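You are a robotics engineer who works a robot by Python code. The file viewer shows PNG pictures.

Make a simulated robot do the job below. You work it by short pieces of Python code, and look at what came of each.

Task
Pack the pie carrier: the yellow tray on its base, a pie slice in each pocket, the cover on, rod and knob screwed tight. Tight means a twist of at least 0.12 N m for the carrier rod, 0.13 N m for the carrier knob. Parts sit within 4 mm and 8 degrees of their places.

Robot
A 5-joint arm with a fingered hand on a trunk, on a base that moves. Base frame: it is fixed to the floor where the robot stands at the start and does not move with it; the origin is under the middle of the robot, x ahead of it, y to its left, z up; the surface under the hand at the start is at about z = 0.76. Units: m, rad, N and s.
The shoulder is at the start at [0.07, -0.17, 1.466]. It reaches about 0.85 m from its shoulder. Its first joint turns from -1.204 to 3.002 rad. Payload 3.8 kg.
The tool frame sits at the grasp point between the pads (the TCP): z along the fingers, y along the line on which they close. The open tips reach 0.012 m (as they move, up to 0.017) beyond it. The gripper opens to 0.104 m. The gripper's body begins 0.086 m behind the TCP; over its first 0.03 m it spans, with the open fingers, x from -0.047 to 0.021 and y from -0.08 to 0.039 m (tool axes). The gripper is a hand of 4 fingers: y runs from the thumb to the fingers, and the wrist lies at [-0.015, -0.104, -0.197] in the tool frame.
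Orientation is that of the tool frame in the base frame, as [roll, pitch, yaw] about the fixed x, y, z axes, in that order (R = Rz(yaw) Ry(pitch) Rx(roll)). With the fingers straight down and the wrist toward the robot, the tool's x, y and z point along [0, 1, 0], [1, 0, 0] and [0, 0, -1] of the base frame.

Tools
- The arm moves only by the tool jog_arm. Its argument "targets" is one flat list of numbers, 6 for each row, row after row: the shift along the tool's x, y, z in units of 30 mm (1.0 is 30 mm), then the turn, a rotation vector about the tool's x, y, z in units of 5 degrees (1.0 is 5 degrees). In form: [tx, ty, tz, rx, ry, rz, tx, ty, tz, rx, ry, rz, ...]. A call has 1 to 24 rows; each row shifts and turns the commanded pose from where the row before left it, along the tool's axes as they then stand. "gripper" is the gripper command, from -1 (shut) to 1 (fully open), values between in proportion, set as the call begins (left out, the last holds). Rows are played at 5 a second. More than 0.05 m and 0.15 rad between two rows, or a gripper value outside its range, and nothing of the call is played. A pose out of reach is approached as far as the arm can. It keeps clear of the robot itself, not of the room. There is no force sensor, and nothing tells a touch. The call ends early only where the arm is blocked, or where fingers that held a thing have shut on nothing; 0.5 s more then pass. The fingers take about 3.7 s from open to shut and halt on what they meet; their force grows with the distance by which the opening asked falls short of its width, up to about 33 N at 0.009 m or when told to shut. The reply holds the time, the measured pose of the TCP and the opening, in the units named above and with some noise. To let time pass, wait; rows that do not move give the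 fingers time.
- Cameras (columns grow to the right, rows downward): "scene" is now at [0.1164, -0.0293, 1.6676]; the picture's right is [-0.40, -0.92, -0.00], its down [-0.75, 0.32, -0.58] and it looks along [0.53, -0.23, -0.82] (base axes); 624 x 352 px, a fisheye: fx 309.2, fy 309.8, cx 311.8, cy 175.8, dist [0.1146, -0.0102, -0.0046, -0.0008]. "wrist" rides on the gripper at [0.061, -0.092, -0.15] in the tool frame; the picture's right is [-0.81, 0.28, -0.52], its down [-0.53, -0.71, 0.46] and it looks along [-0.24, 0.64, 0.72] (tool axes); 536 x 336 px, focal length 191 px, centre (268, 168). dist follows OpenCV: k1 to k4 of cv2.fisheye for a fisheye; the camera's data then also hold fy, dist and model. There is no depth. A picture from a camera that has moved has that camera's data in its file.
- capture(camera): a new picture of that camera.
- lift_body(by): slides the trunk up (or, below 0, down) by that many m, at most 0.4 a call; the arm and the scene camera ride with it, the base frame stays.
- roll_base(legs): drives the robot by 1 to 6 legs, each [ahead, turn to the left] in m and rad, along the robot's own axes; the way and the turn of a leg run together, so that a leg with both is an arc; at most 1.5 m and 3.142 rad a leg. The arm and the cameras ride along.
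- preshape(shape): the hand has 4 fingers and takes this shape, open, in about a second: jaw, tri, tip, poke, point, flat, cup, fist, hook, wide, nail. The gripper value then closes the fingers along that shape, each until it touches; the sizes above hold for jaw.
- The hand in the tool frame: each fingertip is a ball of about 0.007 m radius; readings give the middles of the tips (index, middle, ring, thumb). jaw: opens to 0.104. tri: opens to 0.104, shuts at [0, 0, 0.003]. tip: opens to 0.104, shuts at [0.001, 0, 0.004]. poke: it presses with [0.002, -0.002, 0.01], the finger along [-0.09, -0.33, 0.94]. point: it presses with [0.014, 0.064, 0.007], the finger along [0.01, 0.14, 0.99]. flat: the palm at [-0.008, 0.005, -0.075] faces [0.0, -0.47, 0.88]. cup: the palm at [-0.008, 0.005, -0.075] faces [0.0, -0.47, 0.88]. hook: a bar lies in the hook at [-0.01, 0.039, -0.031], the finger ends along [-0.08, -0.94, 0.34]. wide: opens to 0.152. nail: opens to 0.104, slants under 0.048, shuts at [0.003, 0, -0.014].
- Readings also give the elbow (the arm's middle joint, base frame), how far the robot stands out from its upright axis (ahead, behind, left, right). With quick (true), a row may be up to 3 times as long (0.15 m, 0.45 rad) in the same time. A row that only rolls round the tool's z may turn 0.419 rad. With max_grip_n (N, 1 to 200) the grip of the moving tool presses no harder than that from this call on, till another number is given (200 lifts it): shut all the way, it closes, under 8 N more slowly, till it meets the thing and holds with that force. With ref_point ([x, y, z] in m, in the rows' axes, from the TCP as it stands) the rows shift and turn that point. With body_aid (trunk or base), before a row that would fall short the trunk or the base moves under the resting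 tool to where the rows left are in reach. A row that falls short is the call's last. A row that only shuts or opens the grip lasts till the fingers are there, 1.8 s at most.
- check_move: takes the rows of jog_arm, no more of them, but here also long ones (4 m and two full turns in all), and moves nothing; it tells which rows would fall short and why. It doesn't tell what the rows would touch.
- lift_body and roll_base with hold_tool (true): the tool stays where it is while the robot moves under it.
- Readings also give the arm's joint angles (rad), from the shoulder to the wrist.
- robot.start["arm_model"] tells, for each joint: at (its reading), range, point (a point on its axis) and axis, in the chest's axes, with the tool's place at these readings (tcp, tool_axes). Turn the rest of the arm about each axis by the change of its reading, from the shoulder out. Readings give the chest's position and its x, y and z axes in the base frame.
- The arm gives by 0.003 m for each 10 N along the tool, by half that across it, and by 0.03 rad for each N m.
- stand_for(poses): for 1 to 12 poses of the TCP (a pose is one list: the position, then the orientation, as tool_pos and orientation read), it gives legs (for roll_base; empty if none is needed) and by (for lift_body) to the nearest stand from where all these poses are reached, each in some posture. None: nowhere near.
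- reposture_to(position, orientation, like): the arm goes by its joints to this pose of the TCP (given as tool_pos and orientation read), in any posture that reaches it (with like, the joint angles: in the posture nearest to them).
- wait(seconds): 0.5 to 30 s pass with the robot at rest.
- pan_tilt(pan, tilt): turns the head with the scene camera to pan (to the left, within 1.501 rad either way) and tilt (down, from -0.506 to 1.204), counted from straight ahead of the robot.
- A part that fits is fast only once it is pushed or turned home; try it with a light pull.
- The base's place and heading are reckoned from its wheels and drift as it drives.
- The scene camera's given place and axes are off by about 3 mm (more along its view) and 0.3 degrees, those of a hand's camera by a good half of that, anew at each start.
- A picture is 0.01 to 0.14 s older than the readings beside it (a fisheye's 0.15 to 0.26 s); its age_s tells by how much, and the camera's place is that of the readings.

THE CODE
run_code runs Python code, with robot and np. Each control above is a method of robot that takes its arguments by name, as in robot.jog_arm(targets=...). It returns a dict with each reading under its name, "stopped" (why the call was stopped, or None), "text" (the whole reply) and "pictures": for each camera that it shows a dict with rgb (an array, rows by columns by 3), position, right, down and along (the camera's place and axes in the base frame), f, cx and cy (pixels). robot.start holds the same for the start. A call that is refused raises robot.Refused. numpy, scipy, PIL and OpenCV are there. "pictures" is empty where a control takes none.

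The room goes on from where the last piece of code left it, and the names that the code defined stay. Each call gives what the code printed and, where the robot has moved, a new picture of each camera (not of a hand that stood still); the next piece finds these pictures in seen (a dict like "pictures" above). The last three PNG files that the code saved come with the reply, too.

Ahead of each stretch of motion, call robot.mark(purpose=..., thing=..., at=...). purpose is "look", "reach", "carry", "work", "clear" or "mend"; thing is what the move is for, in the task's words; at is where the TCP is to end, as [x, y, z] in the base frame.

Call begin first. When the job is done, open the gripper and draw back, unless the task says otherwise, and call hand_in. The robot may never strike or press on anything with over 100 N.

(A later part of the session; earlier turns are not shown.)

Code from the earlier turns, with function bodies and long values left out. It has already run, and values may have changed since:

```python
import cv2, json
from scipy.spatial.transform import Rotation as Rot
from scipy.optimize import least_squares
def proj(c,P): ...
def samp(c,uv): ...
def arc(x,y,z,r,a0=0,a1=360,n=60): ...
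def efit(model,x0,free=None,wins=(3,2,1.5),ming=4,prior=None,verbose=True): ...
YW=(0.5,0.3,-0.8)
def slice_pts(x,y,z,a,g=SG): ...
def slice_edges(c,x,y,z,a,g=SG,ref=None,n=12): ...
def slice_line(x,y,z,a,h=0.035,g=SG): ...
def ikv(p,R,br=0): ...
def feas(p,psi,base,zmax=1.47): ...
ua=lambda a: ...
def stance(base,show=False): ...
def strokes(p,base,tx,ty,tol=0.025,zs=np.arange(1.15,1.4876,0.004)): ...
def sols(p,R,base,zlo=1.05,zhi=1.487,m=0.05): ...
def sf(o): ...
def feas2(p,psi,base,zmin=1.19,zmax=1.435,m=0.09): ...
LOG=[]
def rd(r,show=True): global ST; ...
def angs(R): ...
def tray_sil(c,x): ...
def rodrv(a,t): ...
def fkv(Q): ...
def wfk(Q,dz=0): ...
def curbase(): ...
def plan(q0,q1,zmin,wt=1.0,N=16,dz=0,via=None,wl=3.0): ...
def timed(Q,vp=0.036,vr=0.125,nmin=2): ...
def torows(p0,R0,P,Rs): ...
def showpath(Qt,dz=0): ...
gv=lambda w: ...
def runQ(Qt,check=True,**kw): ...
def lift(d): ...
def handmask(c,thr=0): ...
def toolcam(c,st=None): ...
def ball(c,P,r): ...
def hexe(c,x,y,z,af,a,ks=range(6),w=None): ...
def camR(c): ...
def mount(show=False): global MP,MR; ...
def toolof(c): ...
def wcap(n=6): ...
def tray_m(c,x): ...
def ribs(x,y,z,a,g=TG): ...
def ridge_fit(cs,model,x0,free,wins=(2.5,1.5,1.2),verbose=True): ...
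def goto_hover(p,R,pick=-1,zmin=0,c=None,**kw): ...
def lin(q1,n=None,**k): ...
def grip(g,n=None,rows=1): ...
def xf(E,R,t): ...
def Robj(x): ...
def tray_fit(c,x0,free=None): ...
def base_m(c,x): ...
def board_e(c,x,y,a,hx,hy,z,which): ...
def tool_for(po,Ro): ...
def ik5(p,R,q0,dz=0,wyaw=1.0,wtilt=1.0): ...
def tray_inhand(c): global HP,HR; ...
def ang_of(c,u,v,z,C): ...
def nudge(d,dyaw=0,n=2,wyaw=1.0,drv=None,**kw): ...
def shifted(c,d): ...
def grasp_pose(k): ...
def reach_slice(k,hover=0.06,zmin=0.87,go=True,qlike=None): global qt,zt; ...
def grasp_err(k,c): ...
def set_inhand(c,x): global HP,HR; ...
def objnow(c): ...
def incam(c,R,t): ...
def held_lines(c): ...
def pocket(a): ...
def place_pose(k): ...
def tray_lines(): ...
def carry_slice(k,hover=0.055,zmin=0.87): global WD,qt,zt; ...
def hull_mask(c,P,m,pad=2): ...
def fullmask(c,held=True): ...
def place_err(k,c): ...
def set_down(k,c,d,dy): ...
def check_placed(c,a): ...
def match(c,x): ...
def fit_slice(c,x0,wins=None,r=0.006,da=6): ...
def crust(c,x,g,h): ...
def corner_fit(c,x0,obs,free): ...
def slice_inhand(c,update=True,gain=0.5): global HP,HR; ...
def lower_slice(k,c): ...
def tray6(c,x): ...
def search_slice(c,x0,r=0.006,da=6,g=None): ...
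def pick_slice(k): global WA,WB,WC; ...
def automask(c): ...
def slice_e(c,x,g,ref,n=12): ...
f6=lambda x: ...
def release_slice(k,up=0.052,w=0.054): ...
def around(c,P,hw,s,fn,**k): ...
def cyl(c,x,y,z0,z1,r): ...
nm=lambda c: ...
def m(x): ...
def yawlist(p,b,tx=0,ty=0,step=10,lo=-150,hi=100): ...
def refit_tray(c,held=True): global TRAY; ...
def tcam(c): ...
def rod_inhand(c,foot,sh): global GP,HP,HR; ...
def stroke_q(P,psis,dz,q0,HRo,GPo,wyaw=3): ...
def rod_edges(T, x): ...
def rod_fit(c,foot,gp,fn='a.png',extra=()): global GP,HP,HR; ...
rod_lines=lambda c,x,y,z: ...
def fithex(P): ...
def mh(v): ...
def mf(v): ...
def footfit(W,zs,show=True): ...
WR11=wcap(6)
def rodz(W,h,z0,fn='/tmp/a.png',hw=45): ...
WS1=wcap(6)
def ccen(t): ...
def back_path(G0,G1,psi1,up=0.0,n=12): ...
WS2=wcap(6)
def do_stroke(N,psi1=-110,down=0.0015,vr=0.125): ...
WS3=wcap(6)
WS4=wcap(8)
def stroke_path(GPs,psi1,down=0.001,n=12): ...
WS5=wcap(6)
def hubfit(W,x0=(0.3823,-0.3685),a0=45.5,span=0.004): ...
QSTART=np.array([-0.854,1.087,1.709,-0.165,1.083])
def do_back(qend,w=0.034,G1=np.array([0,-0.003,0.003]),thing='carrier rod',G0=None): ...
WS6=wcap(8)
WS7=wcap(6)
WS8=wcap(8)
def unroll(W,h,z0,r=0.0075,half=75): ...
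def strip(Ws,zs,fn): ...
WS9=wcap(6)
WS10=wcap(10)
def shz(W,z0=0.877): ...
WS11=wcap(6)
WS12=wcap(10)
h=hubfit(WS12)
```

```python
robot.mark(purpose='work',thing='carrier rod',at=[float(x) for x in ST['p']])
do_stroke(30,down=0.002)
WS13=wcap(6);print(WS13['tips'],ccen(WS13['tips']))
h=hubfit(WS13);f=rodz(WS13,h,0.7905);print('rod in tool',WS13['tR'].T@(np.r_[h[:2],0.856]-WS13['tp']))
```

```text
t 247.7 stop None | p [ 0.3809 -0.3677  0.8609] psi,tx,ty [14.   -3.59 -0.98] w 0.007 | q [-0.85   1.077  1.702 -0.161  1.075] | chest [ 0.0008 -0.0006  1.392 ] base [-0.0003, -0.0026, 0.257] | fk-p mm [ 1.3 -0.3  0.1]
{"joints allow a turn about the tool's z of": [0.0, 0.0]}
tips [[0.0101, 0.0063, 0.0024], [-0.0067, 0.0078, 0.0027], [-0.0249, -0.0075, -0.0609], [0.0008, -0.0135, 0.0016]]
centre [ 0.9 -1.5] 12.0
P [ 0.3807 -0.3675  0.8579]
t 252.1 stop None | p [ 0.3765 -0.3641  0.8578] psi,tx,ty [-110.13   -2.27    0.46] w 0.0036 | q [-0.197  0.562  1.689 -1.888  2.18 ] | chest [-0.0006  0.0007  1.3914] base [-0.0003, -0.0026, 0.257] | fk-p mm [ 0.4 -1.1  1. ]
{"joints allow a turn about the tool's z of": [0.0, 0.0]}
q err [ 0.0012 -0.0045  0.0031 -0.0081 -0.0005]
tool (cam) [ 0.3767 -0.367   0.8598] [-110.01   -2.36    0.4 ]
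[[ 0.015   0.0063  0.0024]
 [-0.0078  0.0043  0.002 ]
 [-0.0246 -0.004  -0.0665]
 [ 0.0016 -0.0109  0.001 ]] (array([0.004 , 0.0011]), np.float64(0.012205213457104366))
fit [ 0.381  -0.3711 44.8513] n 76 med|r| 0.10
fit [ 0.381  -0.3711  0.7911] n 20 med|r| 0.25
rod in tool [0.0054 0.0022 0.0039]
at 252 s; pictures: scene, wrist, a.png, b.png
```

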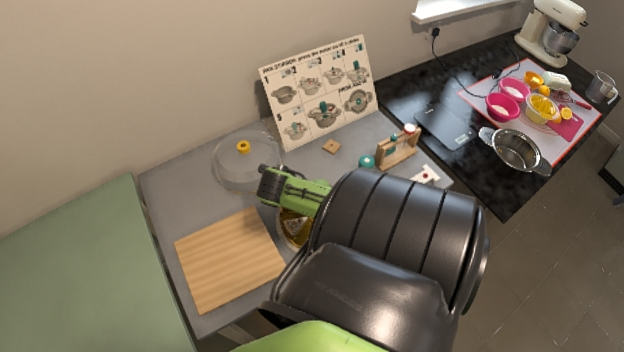

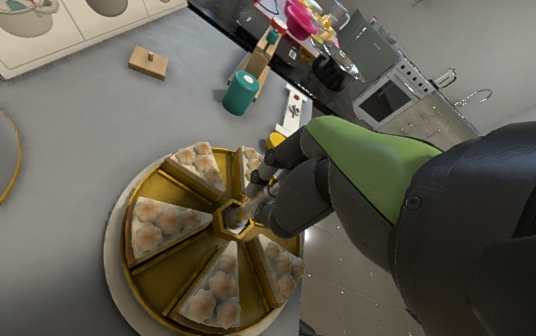

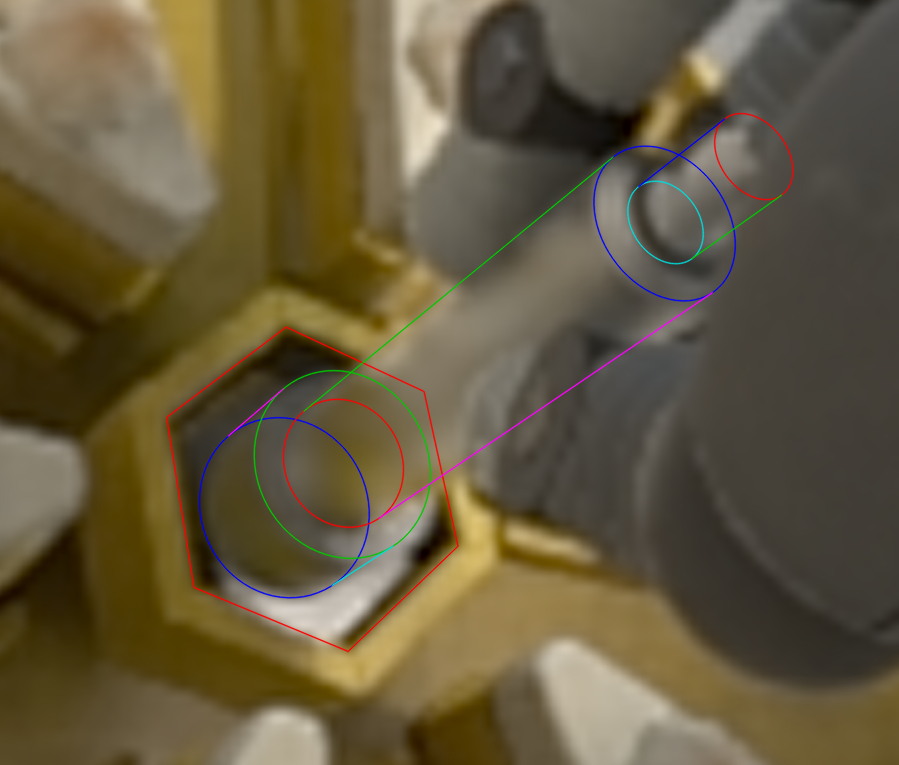

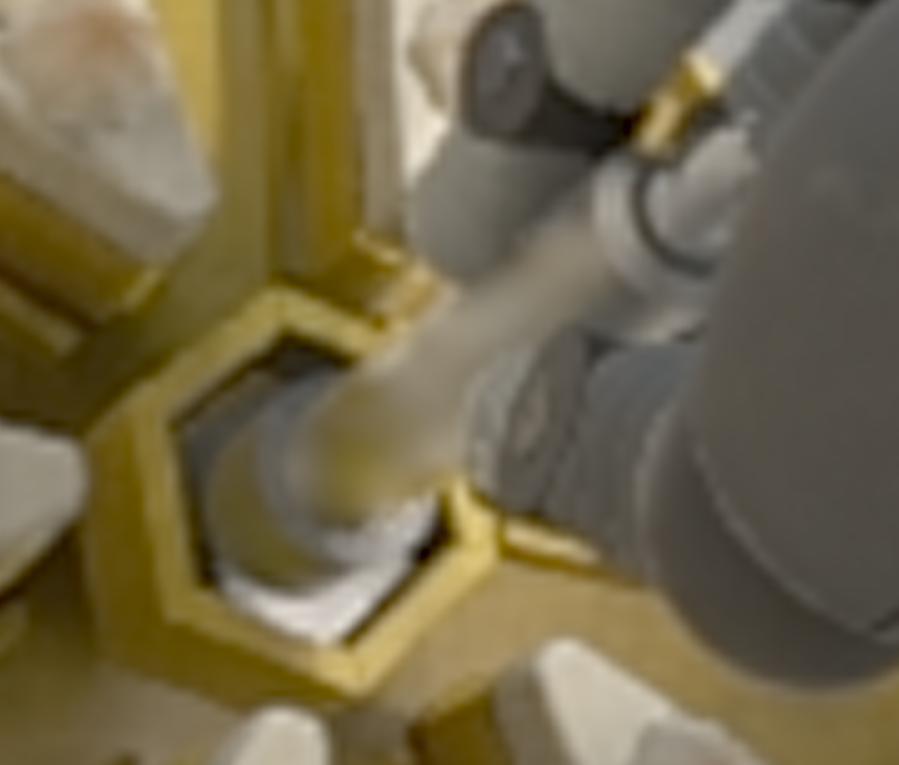

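```python
do_back(QSTART)
WS14=wcap(12);print(WS14['tips'])
h=hubfit(WS14);f=rodz(WS14,h,0.7885)
print('rod in tool',WS14['tR'].T@(np.r_[h[:2],0.856]-WS14['tp']))
print(np.round(shz(WS14),4),np.round(shz(WS13,0.878),4))
def prof(W):
    h=hubfit(W);c=W;d=c['position'][:2]-h[:2];an=np.degrees(np.arctan2(d[1],d[0]))
    A=np.radians(an+np.linspace(-50,40,40));Z=np.linspace(0.780,0.816,145)
    P=np.stack(np.broadcast_arrays(h[0]+0.011*np.cos(A)[None],h[1]+0.011*np.sin(A)[None],Z[:,None]),-1)
    uv=proj(c,P.reshape(-1,3)).reshape(len(Z),len(A),2).astype(np.float32)
    I=cv2.remap(c['rgb'].astype(np.float32),uv[...,0],uv[...,1],cv2.INTER_CUBIC).mean(1);return Z,I
def ringz(W):
    Z,I=prof(W);g=np.gradient(I.mean(1));k=(Z>0.802)&(Z<0.811);w=np.clip(g[k]-0.4*g[k].max(),0,None);return (Z[k]*w).sum()/w.sum()
print([round(ringz(W)*1e3,2) for W in (WR11,WS2,WS4,WS6,WS8,WS10,WS12,WS14)])
```

```text
dev [3.6 4.9 3.8]
t 257.0 stop None | p [ 0.3838 -0.3683  0.8615] psi,tx,ty [14.7  -3.7  -1.21] w 0.0348 | q [-0.852  1.089  1.7   -0.15   1.077] | chest [-0.0009 -0.001   1.3916] base [-0.0003, -0.0026, 0.257] | fk-p mm [-0.7 -0.7  1.6]
{"joints allow a turn about the tool's z of": [0.0, 0.0]}
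q err [ 0.002  0.002 -0.009  0.015 -0.006]
tool (cam) [ 0.3844 -0.3687  0.8622] [14.55 -3.79 -1.17]
[[ 0.0091  0.0242  0.004 ]
 [-0.0093  0.0243  0.0037]
 [-0.0253 -0.0077 -0.055 ]
 [ 0.0007 -0.0247  0.0029]]
fit [ 0.3825 -0.3676 45.2201] n 72 med|r| 0.10
fit [ 0.3825 -0.3676  0.7875] n 24 med|r| 0.15
rod in tool [ 0.0016 -0.002   0.0061]
fit [ 0.3825 -0.3676 45.2201] n 72 med|r| 0.10
fit [ 0.381  -0.3711 44.8513] n 76 med|r| 0.10
[0.8748 0.8041] [0.878 0.808]
fit [ 0.3824 -0.3674 46.5277] n 80 med|r| 0.10
fit [ 0.3825 -0.3669 44.8666] n 66 med|r| 0.10
fit [ 0.3823 -0.3671 45.6737] n 65 med|r| 0.10
fit [ 0.3823 -0.3677 46.2035] n 68 med|r| 0.10
fit [ 0.3817 -0.3678 45.5067] n 72 med|r| 0.10
fit [ 0.3836 -0.3676 46.1596] n 68 med|r| 0.10
fit [ 0.3813 -0.3649 45.8065] n 69 med|r| 0.10
fit [ 0.3825 -0.3676 45.2201] n 72 med|r| 0.10
[np.float64(807.51), np.float64(806.96), np.float64(806.72), np.float64(807.53), np.float64(809.26), np.float64(808.5), np.float64(805.1), np.float64(804.4)]
at 257 s; pictures: scene, wrist, a.png, b.png
```

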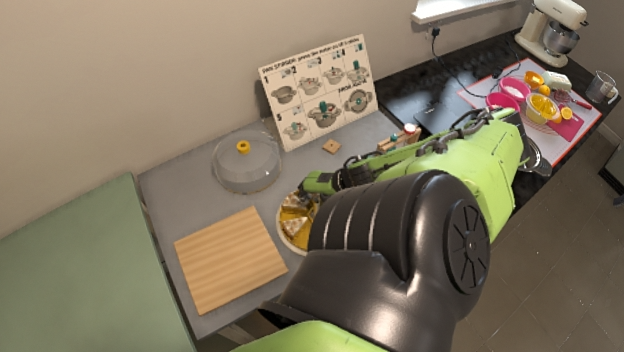

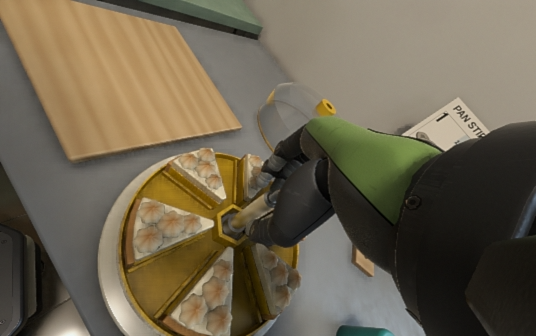

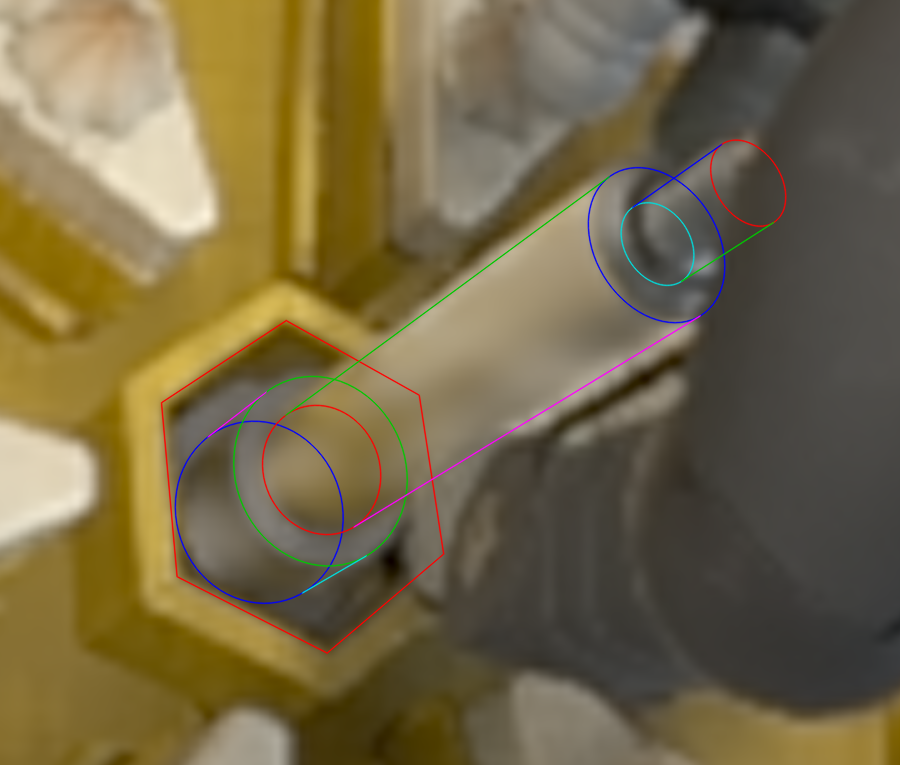

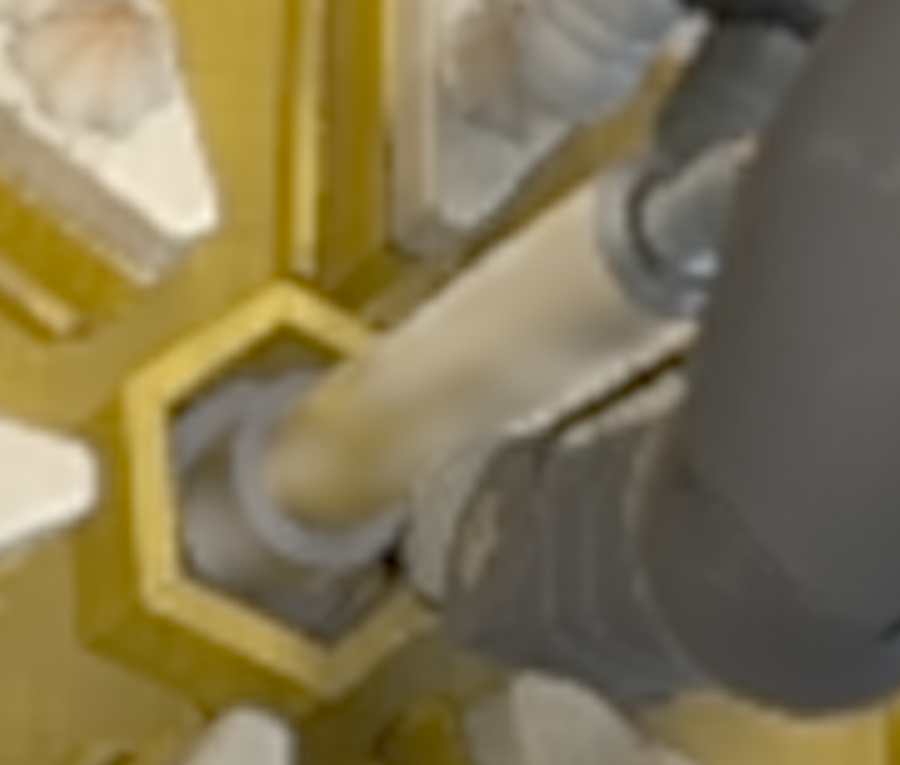

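```python
def fang(t):
    c_,r_=ccen(t);t=np.array(t)[[0,1,3],:2]-c_;a=np.degrees(np.arctan2(t[:,1],t[:,0]));a[1]%=360;return np.round(a,1),round(a.mean(),1)
robot.mark(purpose='work',thing='carrier rod',at=[float(x) for x in ST['p']])
do_stroke(30,down=0.002);print(fang(LOG[-2]['fingertips']),fang(ST['fingertips']))
WS15=wcap(6);print(WS15['tips'],ccen(WS15['tips']))
h=hubfit(WS15);f=rodz(WS15,h,0.7905);print('rod in tool',WS15['tR'].T@(np.r_[h[:2],0.856]-WS15['tp']))
```

```text
t 259.1 stop None | p [ 0.3814 -0.3708  0.8632] psi,tx,ty [14.41 -3.47 -1.21] w 0.0036 | q [-0.853  1.089  1.698 -0.15   1.079] | chest [-0.0009 -0.0009  1.3918] base [-0.0004, -0.0026, 0.257] | fk-p mm [ 1.   1.  -0.5]
{"joints allow a turn about the tool's z of": [0.0, 0.0]}
tips [[0.0086, 0.0085, 0.0041], [-0.0097, 0.0002, 0.0008], [-0.0247, -0.0074, -0.0609], [0.0005, -0.0141, 0.0027]]
centre [ 2.3 -2. ] 12.2
P [ 0.38   -0.3681  0.8595]
t 263.6 stop None | p [ 0.3784 -0.3686  0.8613] psi,tx,ty [-109.92   -2.73    0.86] w 0.0027 | q [-0.202  0.572  1.707 -1.901  2.182] | chest [-0.0004  0.0012  1.3878] base [-0.0003, -0.0026, 0.257] | fk-p mm [-0.9  2.1 -0.5]
{"joints allow a turn about the tool's z of": [0.0, 0.0]}
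q err [-0.0012  0.0033  0.0144 -0.0152  0.0008]
(array([ 59.2, 169.6, -98.6]), np.float64(43.4)) (array([  50.4,  167.3, -113.6]), np.float64(34.7))
tool (cam) [ 0.3786 -0.3682  0.8618] [-109.78   -2.79    0.73]
[[ 0.0101  0.0082  0.0044]
 [-0.0095  0.0015  0.0017]
 [-0.0255 -0.0045 -0.0665]
 [-0.0025 -0.0123  0.0014]] (array([ 0.0024, -0.0012]), np.float64(0.012150265999315086))
fit [ 0.3827 -0.3698 45.3346] n 78 med|r| 0.19
fit [ 0.3827 -0.3698  0.7908] n 22 med|r| 0.30
rod in tool [ 0.0043 -0.0002  0.0058]
at 264 s; pictures: scene, wrist, a.png, b.png
```

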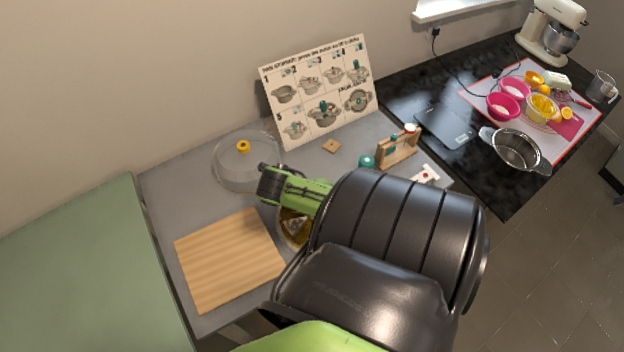

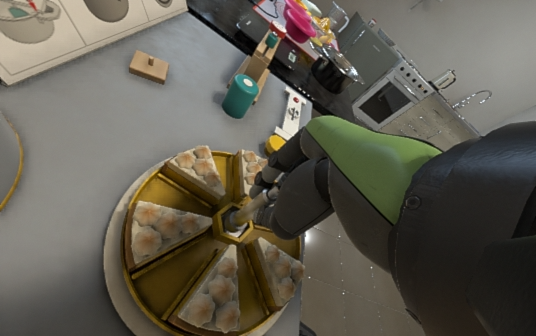

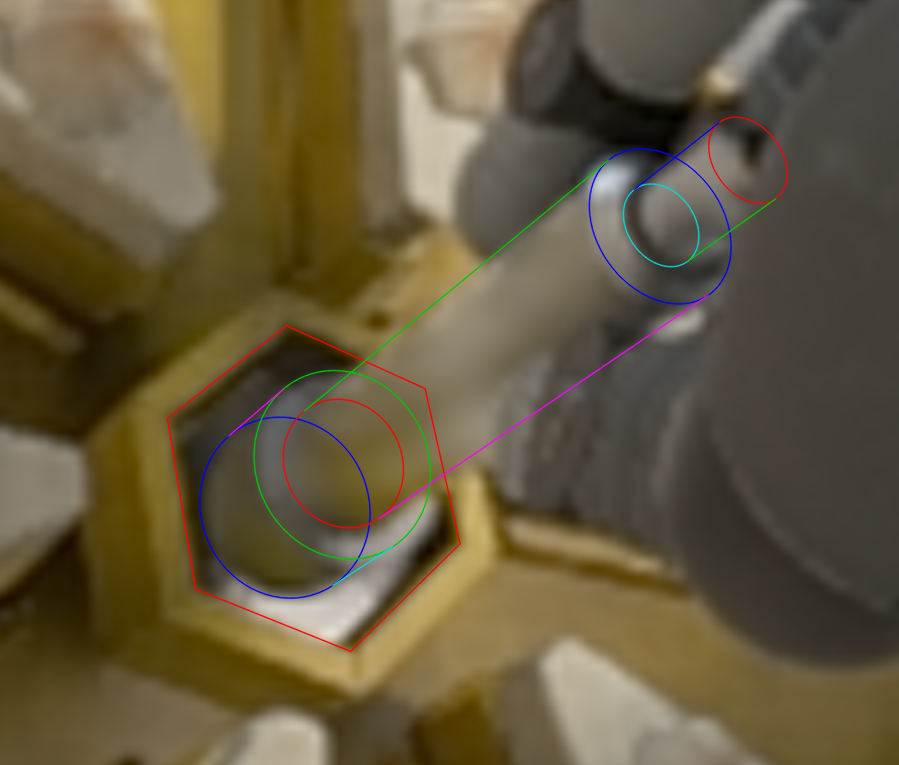

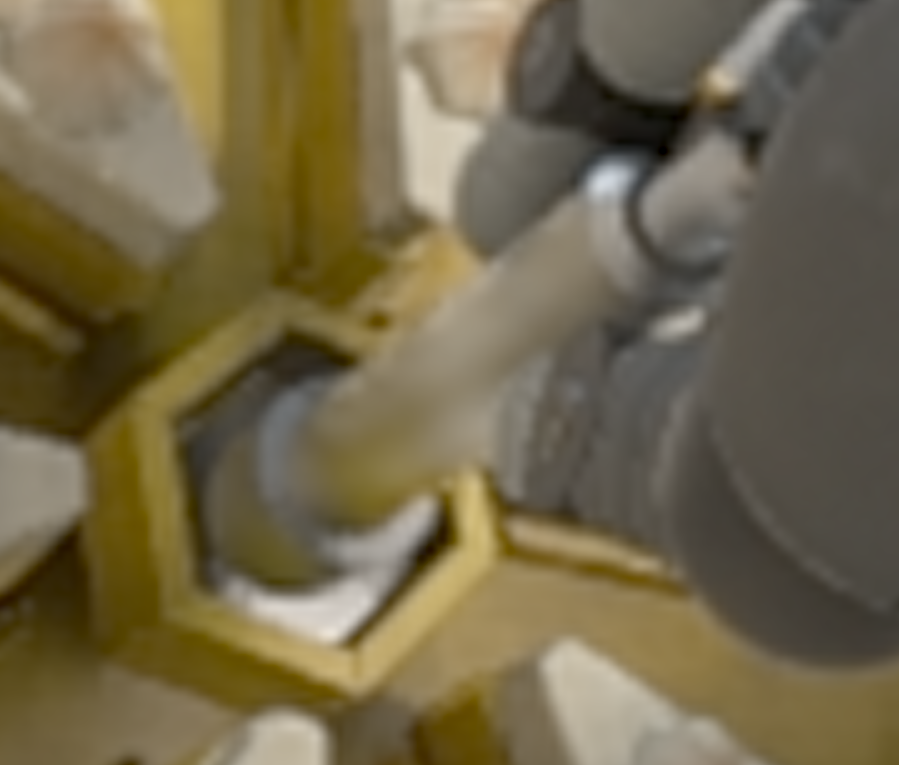

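```python
def qshift(q,d):
    p,R,_=wfk(q);return ik5(p[0]+np.array(d),R[0],q,wyaw=3)
do_back(qshift(QSTART,[-0.0015,0.0004,0]))
WS16=wcap(12);print(WS16['tips'])
h=hubfit(WS16);f=rodz(WS16,h,0.7875)
print('rod in tool',WS16['tR'].T@(np.r_[h[:2],0.856]-WS16['tp']))
print(np.round(shz(WS16,0.8755),4),np.round(shz(WS15,0.878),4),ringz(WS16))
```

```text
dev [2.3 2.4 1.9]
t 268.8 stop None | p [ 0.3805 -0.3675  0.8613] psi,tx,ty [13.65 -3.64 -0.98] w 0.0347 | q [-0.848  1.07   1.702 -0.159  1.072] | chest [ 0.0004 -0.0007  1.3908] base [-0.0003, -0.0026, 0.257] | fk-p mm [ 0.8  0.7 -2. ]
{"joints allow a turn about the tool's z of": [0.0, 0.0]}
q err [ 0.0105 -0.0196 -0.0106  0.0084 -0.0144]
tool (cam) [ 0.3803 -0.366   0.8604] [13.78 -3.66 -0.97]
[[ 0.0084  0.0235  0.004 ]
 [-0.0077  0.0253  0.003 ]
 [-0.0247 -0.0069 -0.056 ]
 [-0.0009 -0.0263  0.0027]]
fit [ 0.3819 -0.3668 45.3194] n 62 med|r| 0.10
fit [ 0.3819 -0.3668  0.7876] n 24 med|r| 0.10
rod in tool [-0.0011  0.0012  0.0045]
fit [ 0.3819 -0.3668 45.3194] n 62 med|r| 0.10
fit [ 0.3827 -0.3698 45.3346] n 78 med|r| 0.19
fit [ 0.3819 -0.3668 45.3194] n 62 med|r| 0.10
[0.875 0.804] [0.8757 0.8076] 0.8044688902354769
at 269 s; pictures: scene, wrist, a.png, b.png
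```

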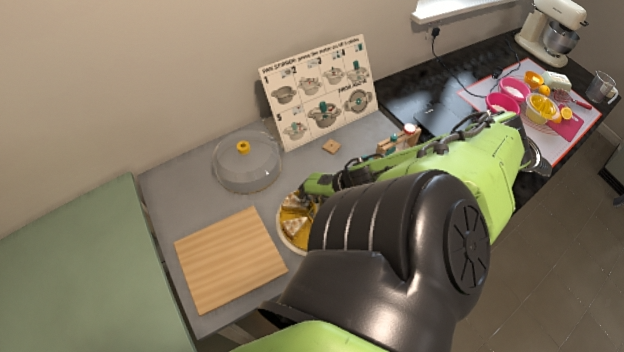

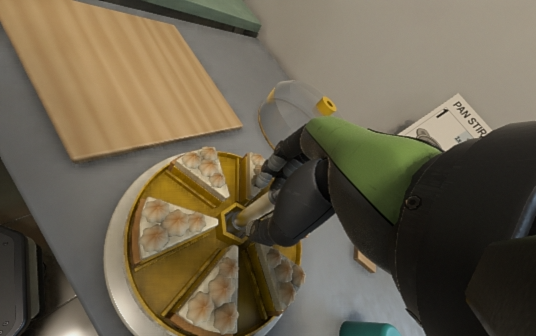

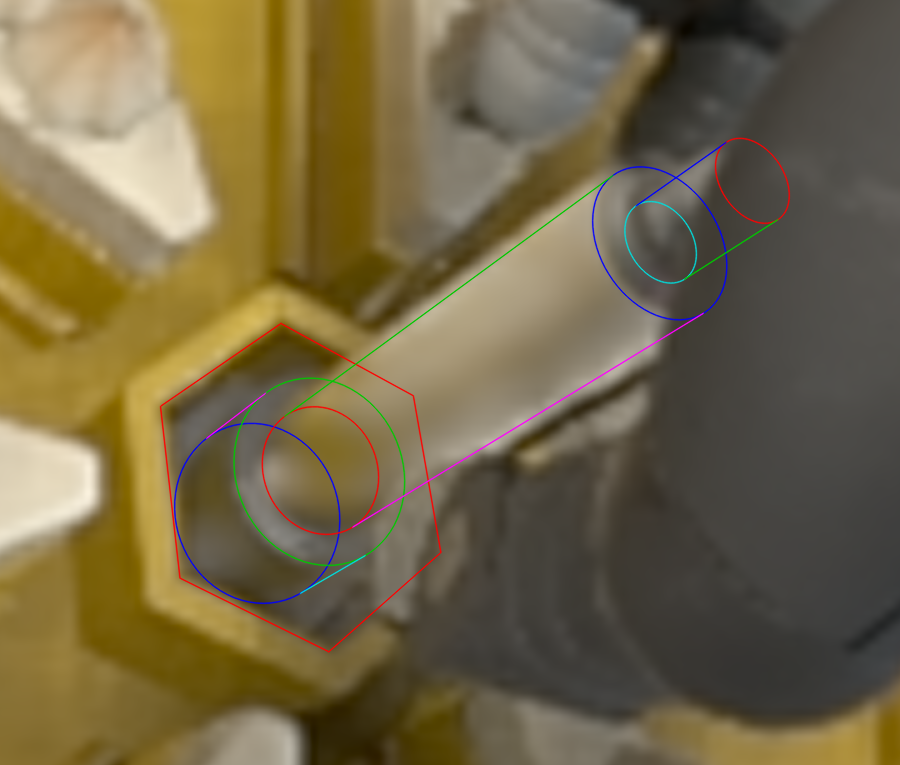

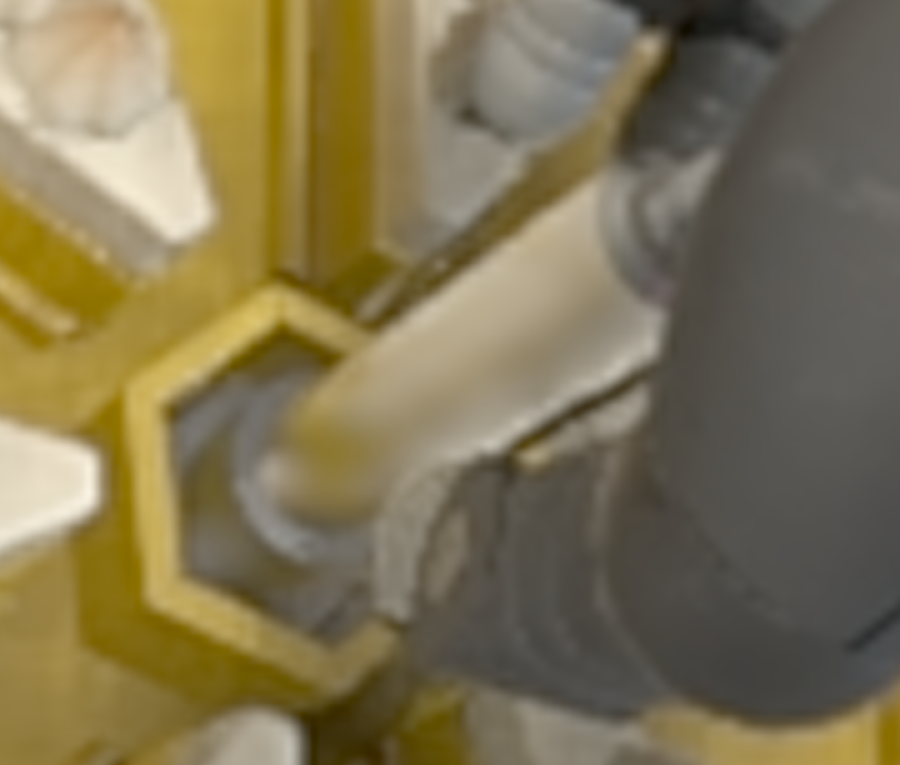

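```python
robot.mark(purpose='work',thing='carrier rod',at=[float(x) for x in ST['p']])
do_stroke(33,down=0.002);print(fang(LOG[-2]['fingertips']),fang(ST['fingertips']))
WS17=wcap(10);print(WS17['tips'],ccen(WS17['tips']))
h=hubfit(WS17);f=rodz(WS17,h,0.7905);print('rod in tool',WS17['tR'].T@(np.r_[h[:2],0.856]-WS17['tp']))
print(np.round(shz(WS17,0.878),4))
```

```text
t 270.9 stop None | p [ 0.3786 -0.3663  0.8598] psi,tx,ty [13.65 -3.41 -1.03] w 0.0073 | q [-0.85   1.066  1.7   -0.159  1.07 ] | chest [ 0.0004 -0.0002  1.3906] base [-0.0003, -0.0026, 0.257] | fk-p mm [ 0.5 -1.  -2.1]
{"joints allow a turn about the tool's z of": [0.0, 0.0]}
tips [[0.0101, 0.0062, 0.0025], [-0.0106, 0.0077, 0.0031], [-0.0256, -0.0061, -0.0612], [0.0015, -0.0114, 0.002]]
centre [-0.7  0.6] 12.2
P [ 0.38   -0.3678  0.8548]
t 275.2 stop None | p [ 0.3838 -0.3682  0.8574] psi,tx,ty [-109.39   -2.15    0.57] w 0.0049 | q [-0.185  0.567  1.686 -1.887  2.164] | chest [0.0011 0.0003 1.387 ] base [-0.0003, -0.0026, 0.257] | fk-p mm [ 0.4  2.  -0.5]
{"joints allow a turn about the tool's z of": [0.0, 0.0]}
q err [ 0.0061  0.0049  0.0112 -0.0136 -0.0125]
(array([ 27.5, 144.3, -79.5]), np.float64(30.7)) (array([-11. , 119.1, -99.1]), np.float64(3.0))
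tool (cam) [ 0.3844 -0.3691  0.8585] [-109.39   -2.31    0.53]
[[ 0.008   0.0003  0.0009]
 [-0.0095  0.013   0.0041]
 [-0.0248 -0.0039 -0.0656]
 [-0.0056 -0.0092  0.0013]] (array([-0.0037,  0.0026]), np.float64(0.011926237680427658))
fit [ 0.3824 -0.3715 44.3439] n 77 med|r| 0.10
fit [ 0.3824 -0.3715  0.7902] n 24 med|r| 0.20
rod in tool [-0.0012  0.0029  0.0026]
fit [ 0.3824 -0.3715 44.3439] n 77 med|r| 0.10
[0.878  0.8069]
at 275 s; pictures: scene, wrist, a.png, b.png
```

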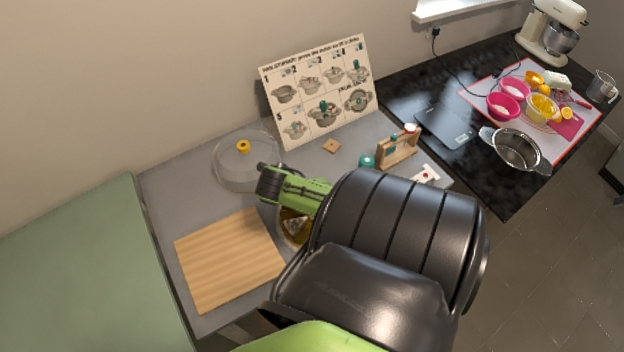

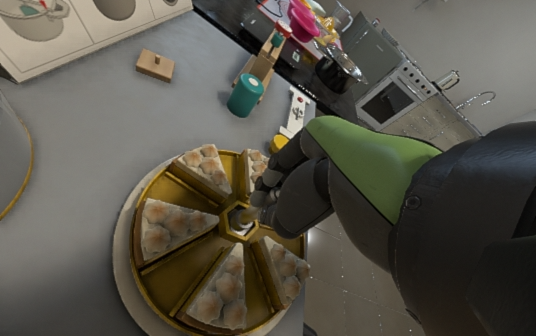

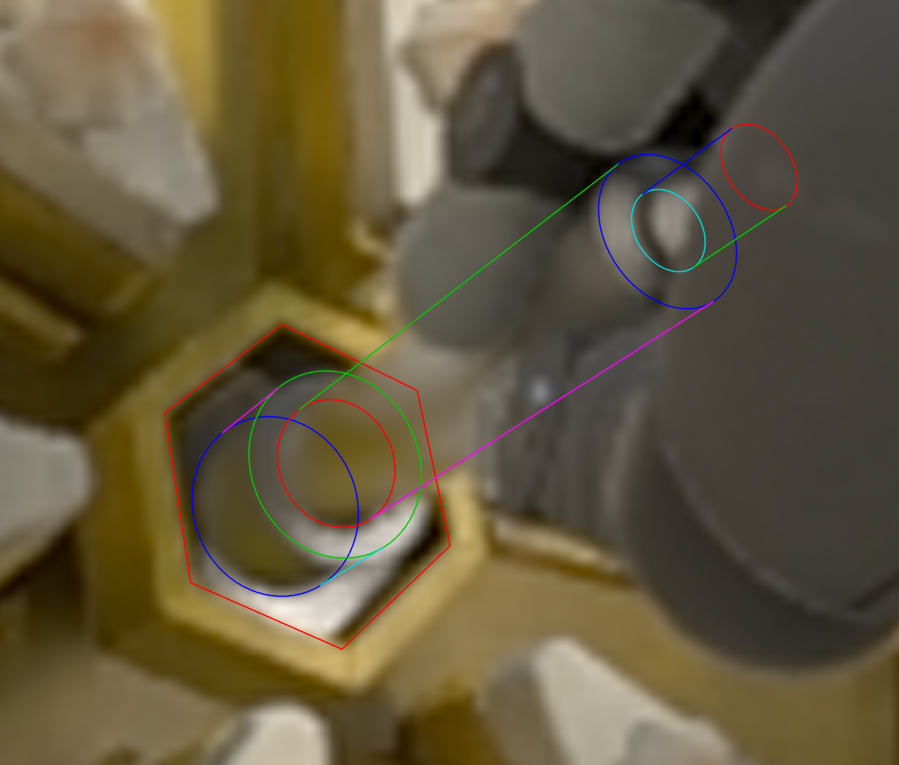

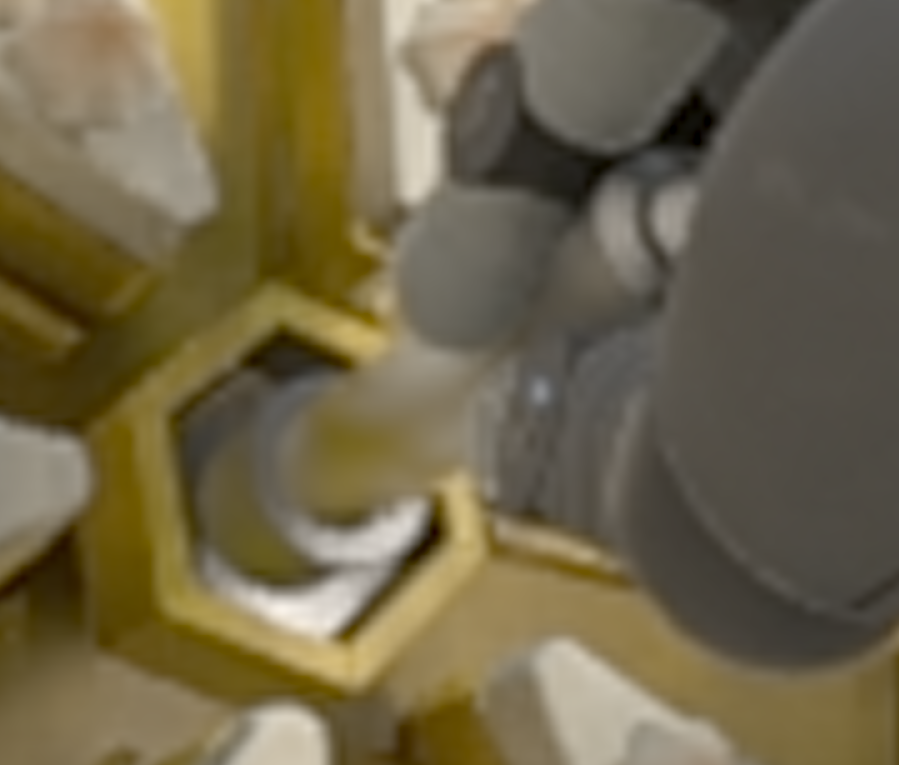

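```python
WA=wcap(12);qA=ST['q'].copy()
robot.mark(purpose='work',thing='carrier rod',at=[float(x) for x in ST['p']])
grip(gv(0.034))
WB=wcap(12);print(ST['q']-qA)
def relmotion(A,B,show=None):
    ga=cv2.cvtColor(np.clip(A['rgb'],0,255).astype(np.uint8),cv2.COLOR_RGB2GRAY);gb=cv2.cvtColor(np.clip(B['rgb'],0,255).astype(np.uint8),cv2.COLOR_RGB2GRAY)
    m=np.full(ga.shape,255,np.uint8);cv2.fillPoly(m,[np.array([[222,205],[262,150],[310,108],[440,138],[536,112],[536,336],[392,336],[335,235],[300,255],[225,255]])],0)
    pa=cv2.goodFeaturesToTrack(ga,400,0.01,4,mask=m);pb,st,_=cv2.calcOpticalFlowPyrLK(ga,gb,pa,None,winSize=(13,13),maxLevel=2)
    pa,pb=pa[st[:,0]>0,0],pb[st[:,0]>0,0]
    Rc=np.stack([A['right'],A['down'],A['along']],1);f=A['f'];cc=np.array([A['cx'],A['cy']])
    d=np.c_[(pa-cc)/f,np.ones(len(pa))]@Rc.T;o=A['position']
    t=np.where(d[:,2]<-0.05,(0.775-o[2])/np.minimum(d[:,2],-1e-3),9);P=o+d*t[:,None]
    near=np.linalg.norm(P[:,:2]-[0.382,-0.37],axis=1)<0.14
    t=np.where(near,(0.805-o[2])/np.minimum(d[:,2],-1e-3),t)
    off=((P[:,:2]-[0.382,-0.37])@ua(-15)<-0.14)&~near
    wall=0.33/np.maximum(d[:,:2]@ua(-15),1e-3)
    t=np.where(off,2.0,np.minimum(np.minimum(t,2.0),wall));P=d*t[:,None]
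    def res(x):
        X=(P-x[3:])@(Rot.from_rotvec(x[:3]).as_matrix()@Rc);return (X[:,:2]/X[:,2:]*f+cc-pb).ravel()
    s=least_squares(res,np.zeros(6),loss='cauchy',f_scale=0.1)
    Rr=Rot.from_rotvec(s.x[:3]).as_matrix();dt=s.x[3:]+(Rr-np.eye(3))@(A['tp']-o)
    print('n',len(pa),'rot deg',np.round(np.degrees(s.x[:3]),3),'tcp shift mm',np.round(dt*1e3,2),'med',np.median(np.abs(s.fun)).round(3))
    return s.x[:3],dt
rv,dt=relmotion(WA,WB)
```

```text
tool (cam) [ 0.3844 -0.3691  0.8585] [-109.39   -2.31    0.53]
t 276.5 stop None | p [ 0.3824 -0.3677  0.8566] psi,tx,ty [-109.44   -2.15    0.34] w 0.0345 | q [-0.188  0.565  1.686 -1.883  2.164] | chest [ 0.0002 -0.      1.3878] base [-0.0004, -0.0026, 0.257] | fk-p mm [-0.   1.8 -0.1]
{"joints allow a turn about the tool's z of": [0.0, 0.0]}
tips [[0.0093, 0.0252, 0.0039], [-0.0085, 0.0248, 0.0038], [-0.0254, -0.007, -0.0564], [-0.0013, -0.024, 0.0034]]
tool (cam) [ 0.3819 -0.3669  0.8571] [-109.32   -2.17    0.45]
[-0.003 -0.002  0.     0.004  0.   ]
n 400 rot deg [0.15  0.087 0.03 ] tcp shift mm [-1.37 -0.18 -1.42] med 0.141
at 277 s; pictures: scene, wrist
```

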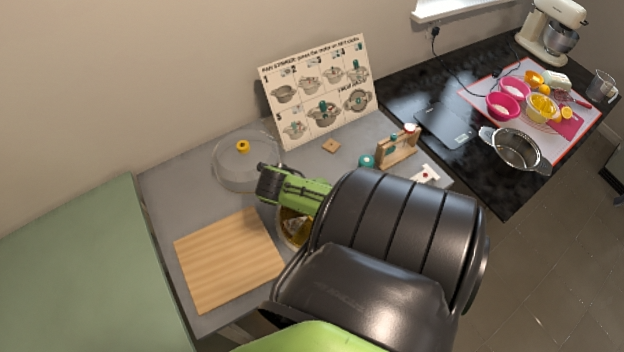

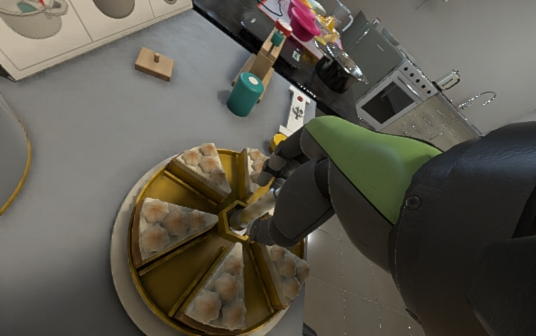

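```python
def do_back(qend,w=0.034,G1=np.array([0,-0.003,0.003]),thing='carrier rod',G0=None,opened=False):
    if G0 is None: G0=np.r_[ccen(ST['fingertips'])[0],0.003]
    psi1=angs(wfk(qend)[1][0])[0]
    Q,P=back_path(G0,G1,psi1,0.001);Q=Q+np.linspace(0,1,len(Q))[:,None]**2*(qend-Q[-1])
    Qt=timed(Q,vr=0.14);p,R,_=wfk(Qt);print('dev',np.round(np.abs(p+R@G1-P).max(0)*1e3,1))
    robot.mark(purpose='work',thing=thing,at=[float(x) for x in p[-1]])
    return runQ(Qt) if opened else runQ(np.vstack([ST['q'],Qt]),gripper=gv(w))
print(wfk(QSTART)[0],wfk(ST['q'])[0],ST['p'])
do_back(QSTART,G0=np.array([-0.001,0.001,0.003]),opened=True)
WS18=wcap(12);print(WS18['tips'])
h=hubfit(WS18);f=rodz(WS18,h,0.7875)
print('rod in tool',WS18['tR'].T@(np.r_[h[:2],0.856]-WS18['tp']))
print(np.round(shz(WS18,0.8755),4),ringz(WS18))
```

```text
[[ 0.3822 -0.3668  0.8588]] [[ 0.3824 -0.3659  0.8565]] [ 0.3824 -0.3677  0.8566]
dev [2.  3.4 2.1]
t 280.4 stop None | p [ 0.3813 -0.3681  0.8593] psi,tx,ty [13.83 -3.3  -1.15] w 0.035 | q [-0.852  1.084  1.709 -0.169  1.082] | chest [ 0.0006 -0.0014  1.3901] base [-0.0003, -0.0026, 0.257] | fk-p mm [1.6 0.  1.3]
{"joints allow a turn about the tool's z of": [0.0, 0.0]}
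q err [ 0.002 -0.003  0.    -0.004 -0.001]
tool (cam) [ 0.3828 -0.3665  0.8602] [13.82 -3.34 -1.14]
[[ 0.0088  0.0239  0.0042]
 [-0.0088  0.0244  0.004 ]
 [-0.0254 -0.007  -0.0564]
 [ 0.0003 -0.0251  0.0033]]
fit [ 0.3824 -0.3663 45.2845] n 69 med|r| 0.10
fit [ 0.3824 -0.3663  0.7871] n 23 med|r| 0.11
rod in tool [ 0.0004 -0.0006  0.0041]
fit [ 0.3824 -0.3663 45.2845] n 69 med|r| 0.10
fit [ 0.3824 -0.3663 45.2845] n 69 med|r| 0.10
[0.8748 0.8038] 0.8040805075762829
at 280 s; pictures: scene, wrist, a.png, b.png
```

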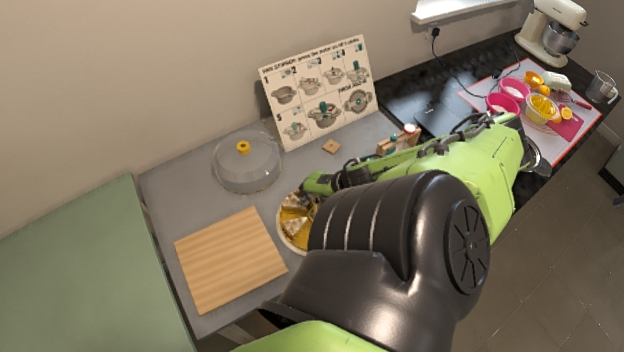

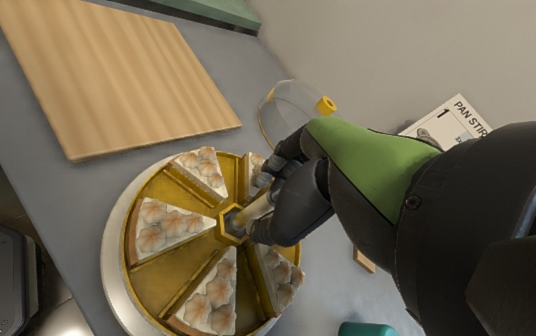

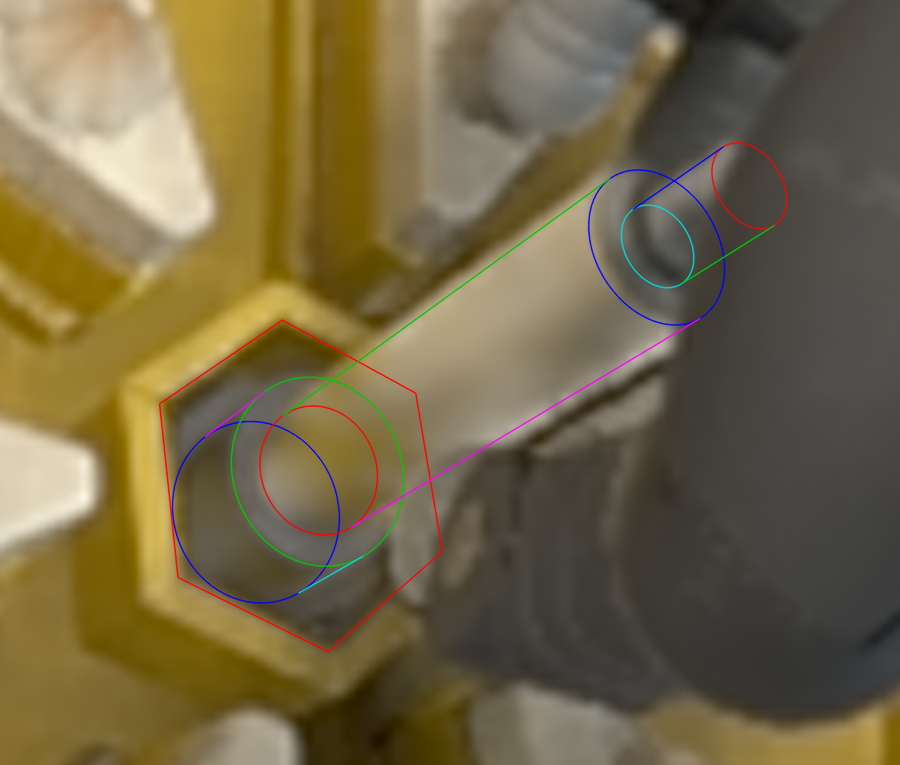

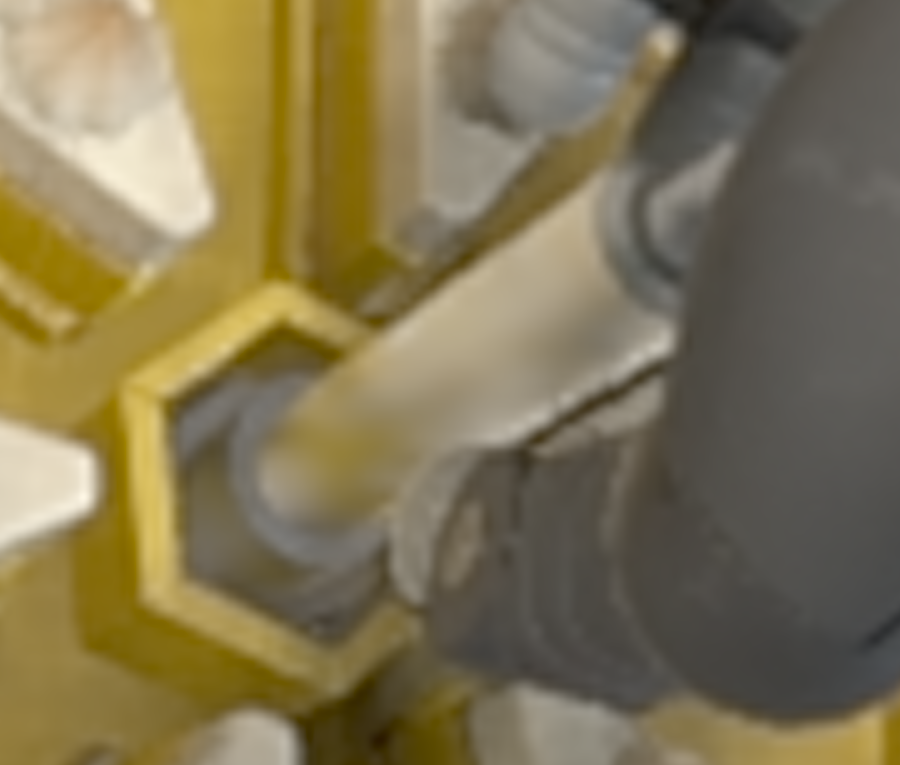

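```python
robot.mark(purpose='work',thing='carrier rod',at=[float(x) for x in ST['p']])
do_stroke(40,psi1=-48,down=0.002);print(fang(LOG[-2]['fingertips']),fang(ST['fingertips']))
WS19=wcap(10);print(WS19['tips'],ccen(WS19['tips']))
h=hubfit(WS19);f=rodz(WS19,h,0.788);print('rod in tool',WS19['tR'].T@(np.r_[h[:2],0.856]-WS19['tp']))
```

```text
t 282.7 stop None | p [ 0.3814 -0.3685  0.8593] psi,tx,ty [13.56 -3.36 -1.49] w 0.0058 | q [-0.848  1.079  1.707 -0.171  1.079] | chest [ 0.001  -0.0012  1.3902] base [-0.0003, -0.0026, 0.257] | fk-p mm [2.7 0.2 1.1]
{"joints allow a turn about the tool's z of": [0.0, 0.0]}
tips [[0.01, 0.0054, 0.0027], [-0.0064, 0.0079, 0.004], [-0.025, -0.0063, -0.0608], [-0.0004, -0.0136, 0.0024]]
centre [ 0.5 -1.8] 11.9
P [ 0.3825 -0.3682  0.8573]
t 285.4 stop None | p [ 0.3792 -0.3705  0.8584] psi,tx,ty [-47.89   0.55  -0.23] w 0.0044 | q [-0.604  0.805  1.894 -1.145  1.609] | chest [-0.0014  0.0007  1.3909] base [-0.0003, -0.0026, 0.257] | fk-p mm [0.1 1.9 1.5]
{"joints allow a turn about the tool's z of": [0.698, -0.349]}
q err [-0.008   0.0049  0.0049  0.0002  0.0002]
(array([ 37. , 125.6, -94.4]), np.float64(22.7)) (array([ 47.5, 169. , -86.6]), np.float64(43.3))
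tool (cam) [ 0.379  -0.3695  0.8591] [-47.63   0.5   -0.14]
[[ 0.0096  0.0083  0.0046]
 [-0.0095  0.002   0.0016]
 [-0.0249 -0.004  -0.0656]
 [ 0.0025 -0.0117  0.0021]] (array([ 0.0018, -0.0002]), np.float64(0.011524491075417016))
fit [ 0.3832 -0.3673 47.3243] n 67 med|r| 0.18
fit [ 0.3832 -0.3673  0.7886] n 20 med|r| 0.20
rod in tool [0.0046 0.0012 0.003 ]
at 285 s; pictures: scene, wrist, a.png, b.png
```

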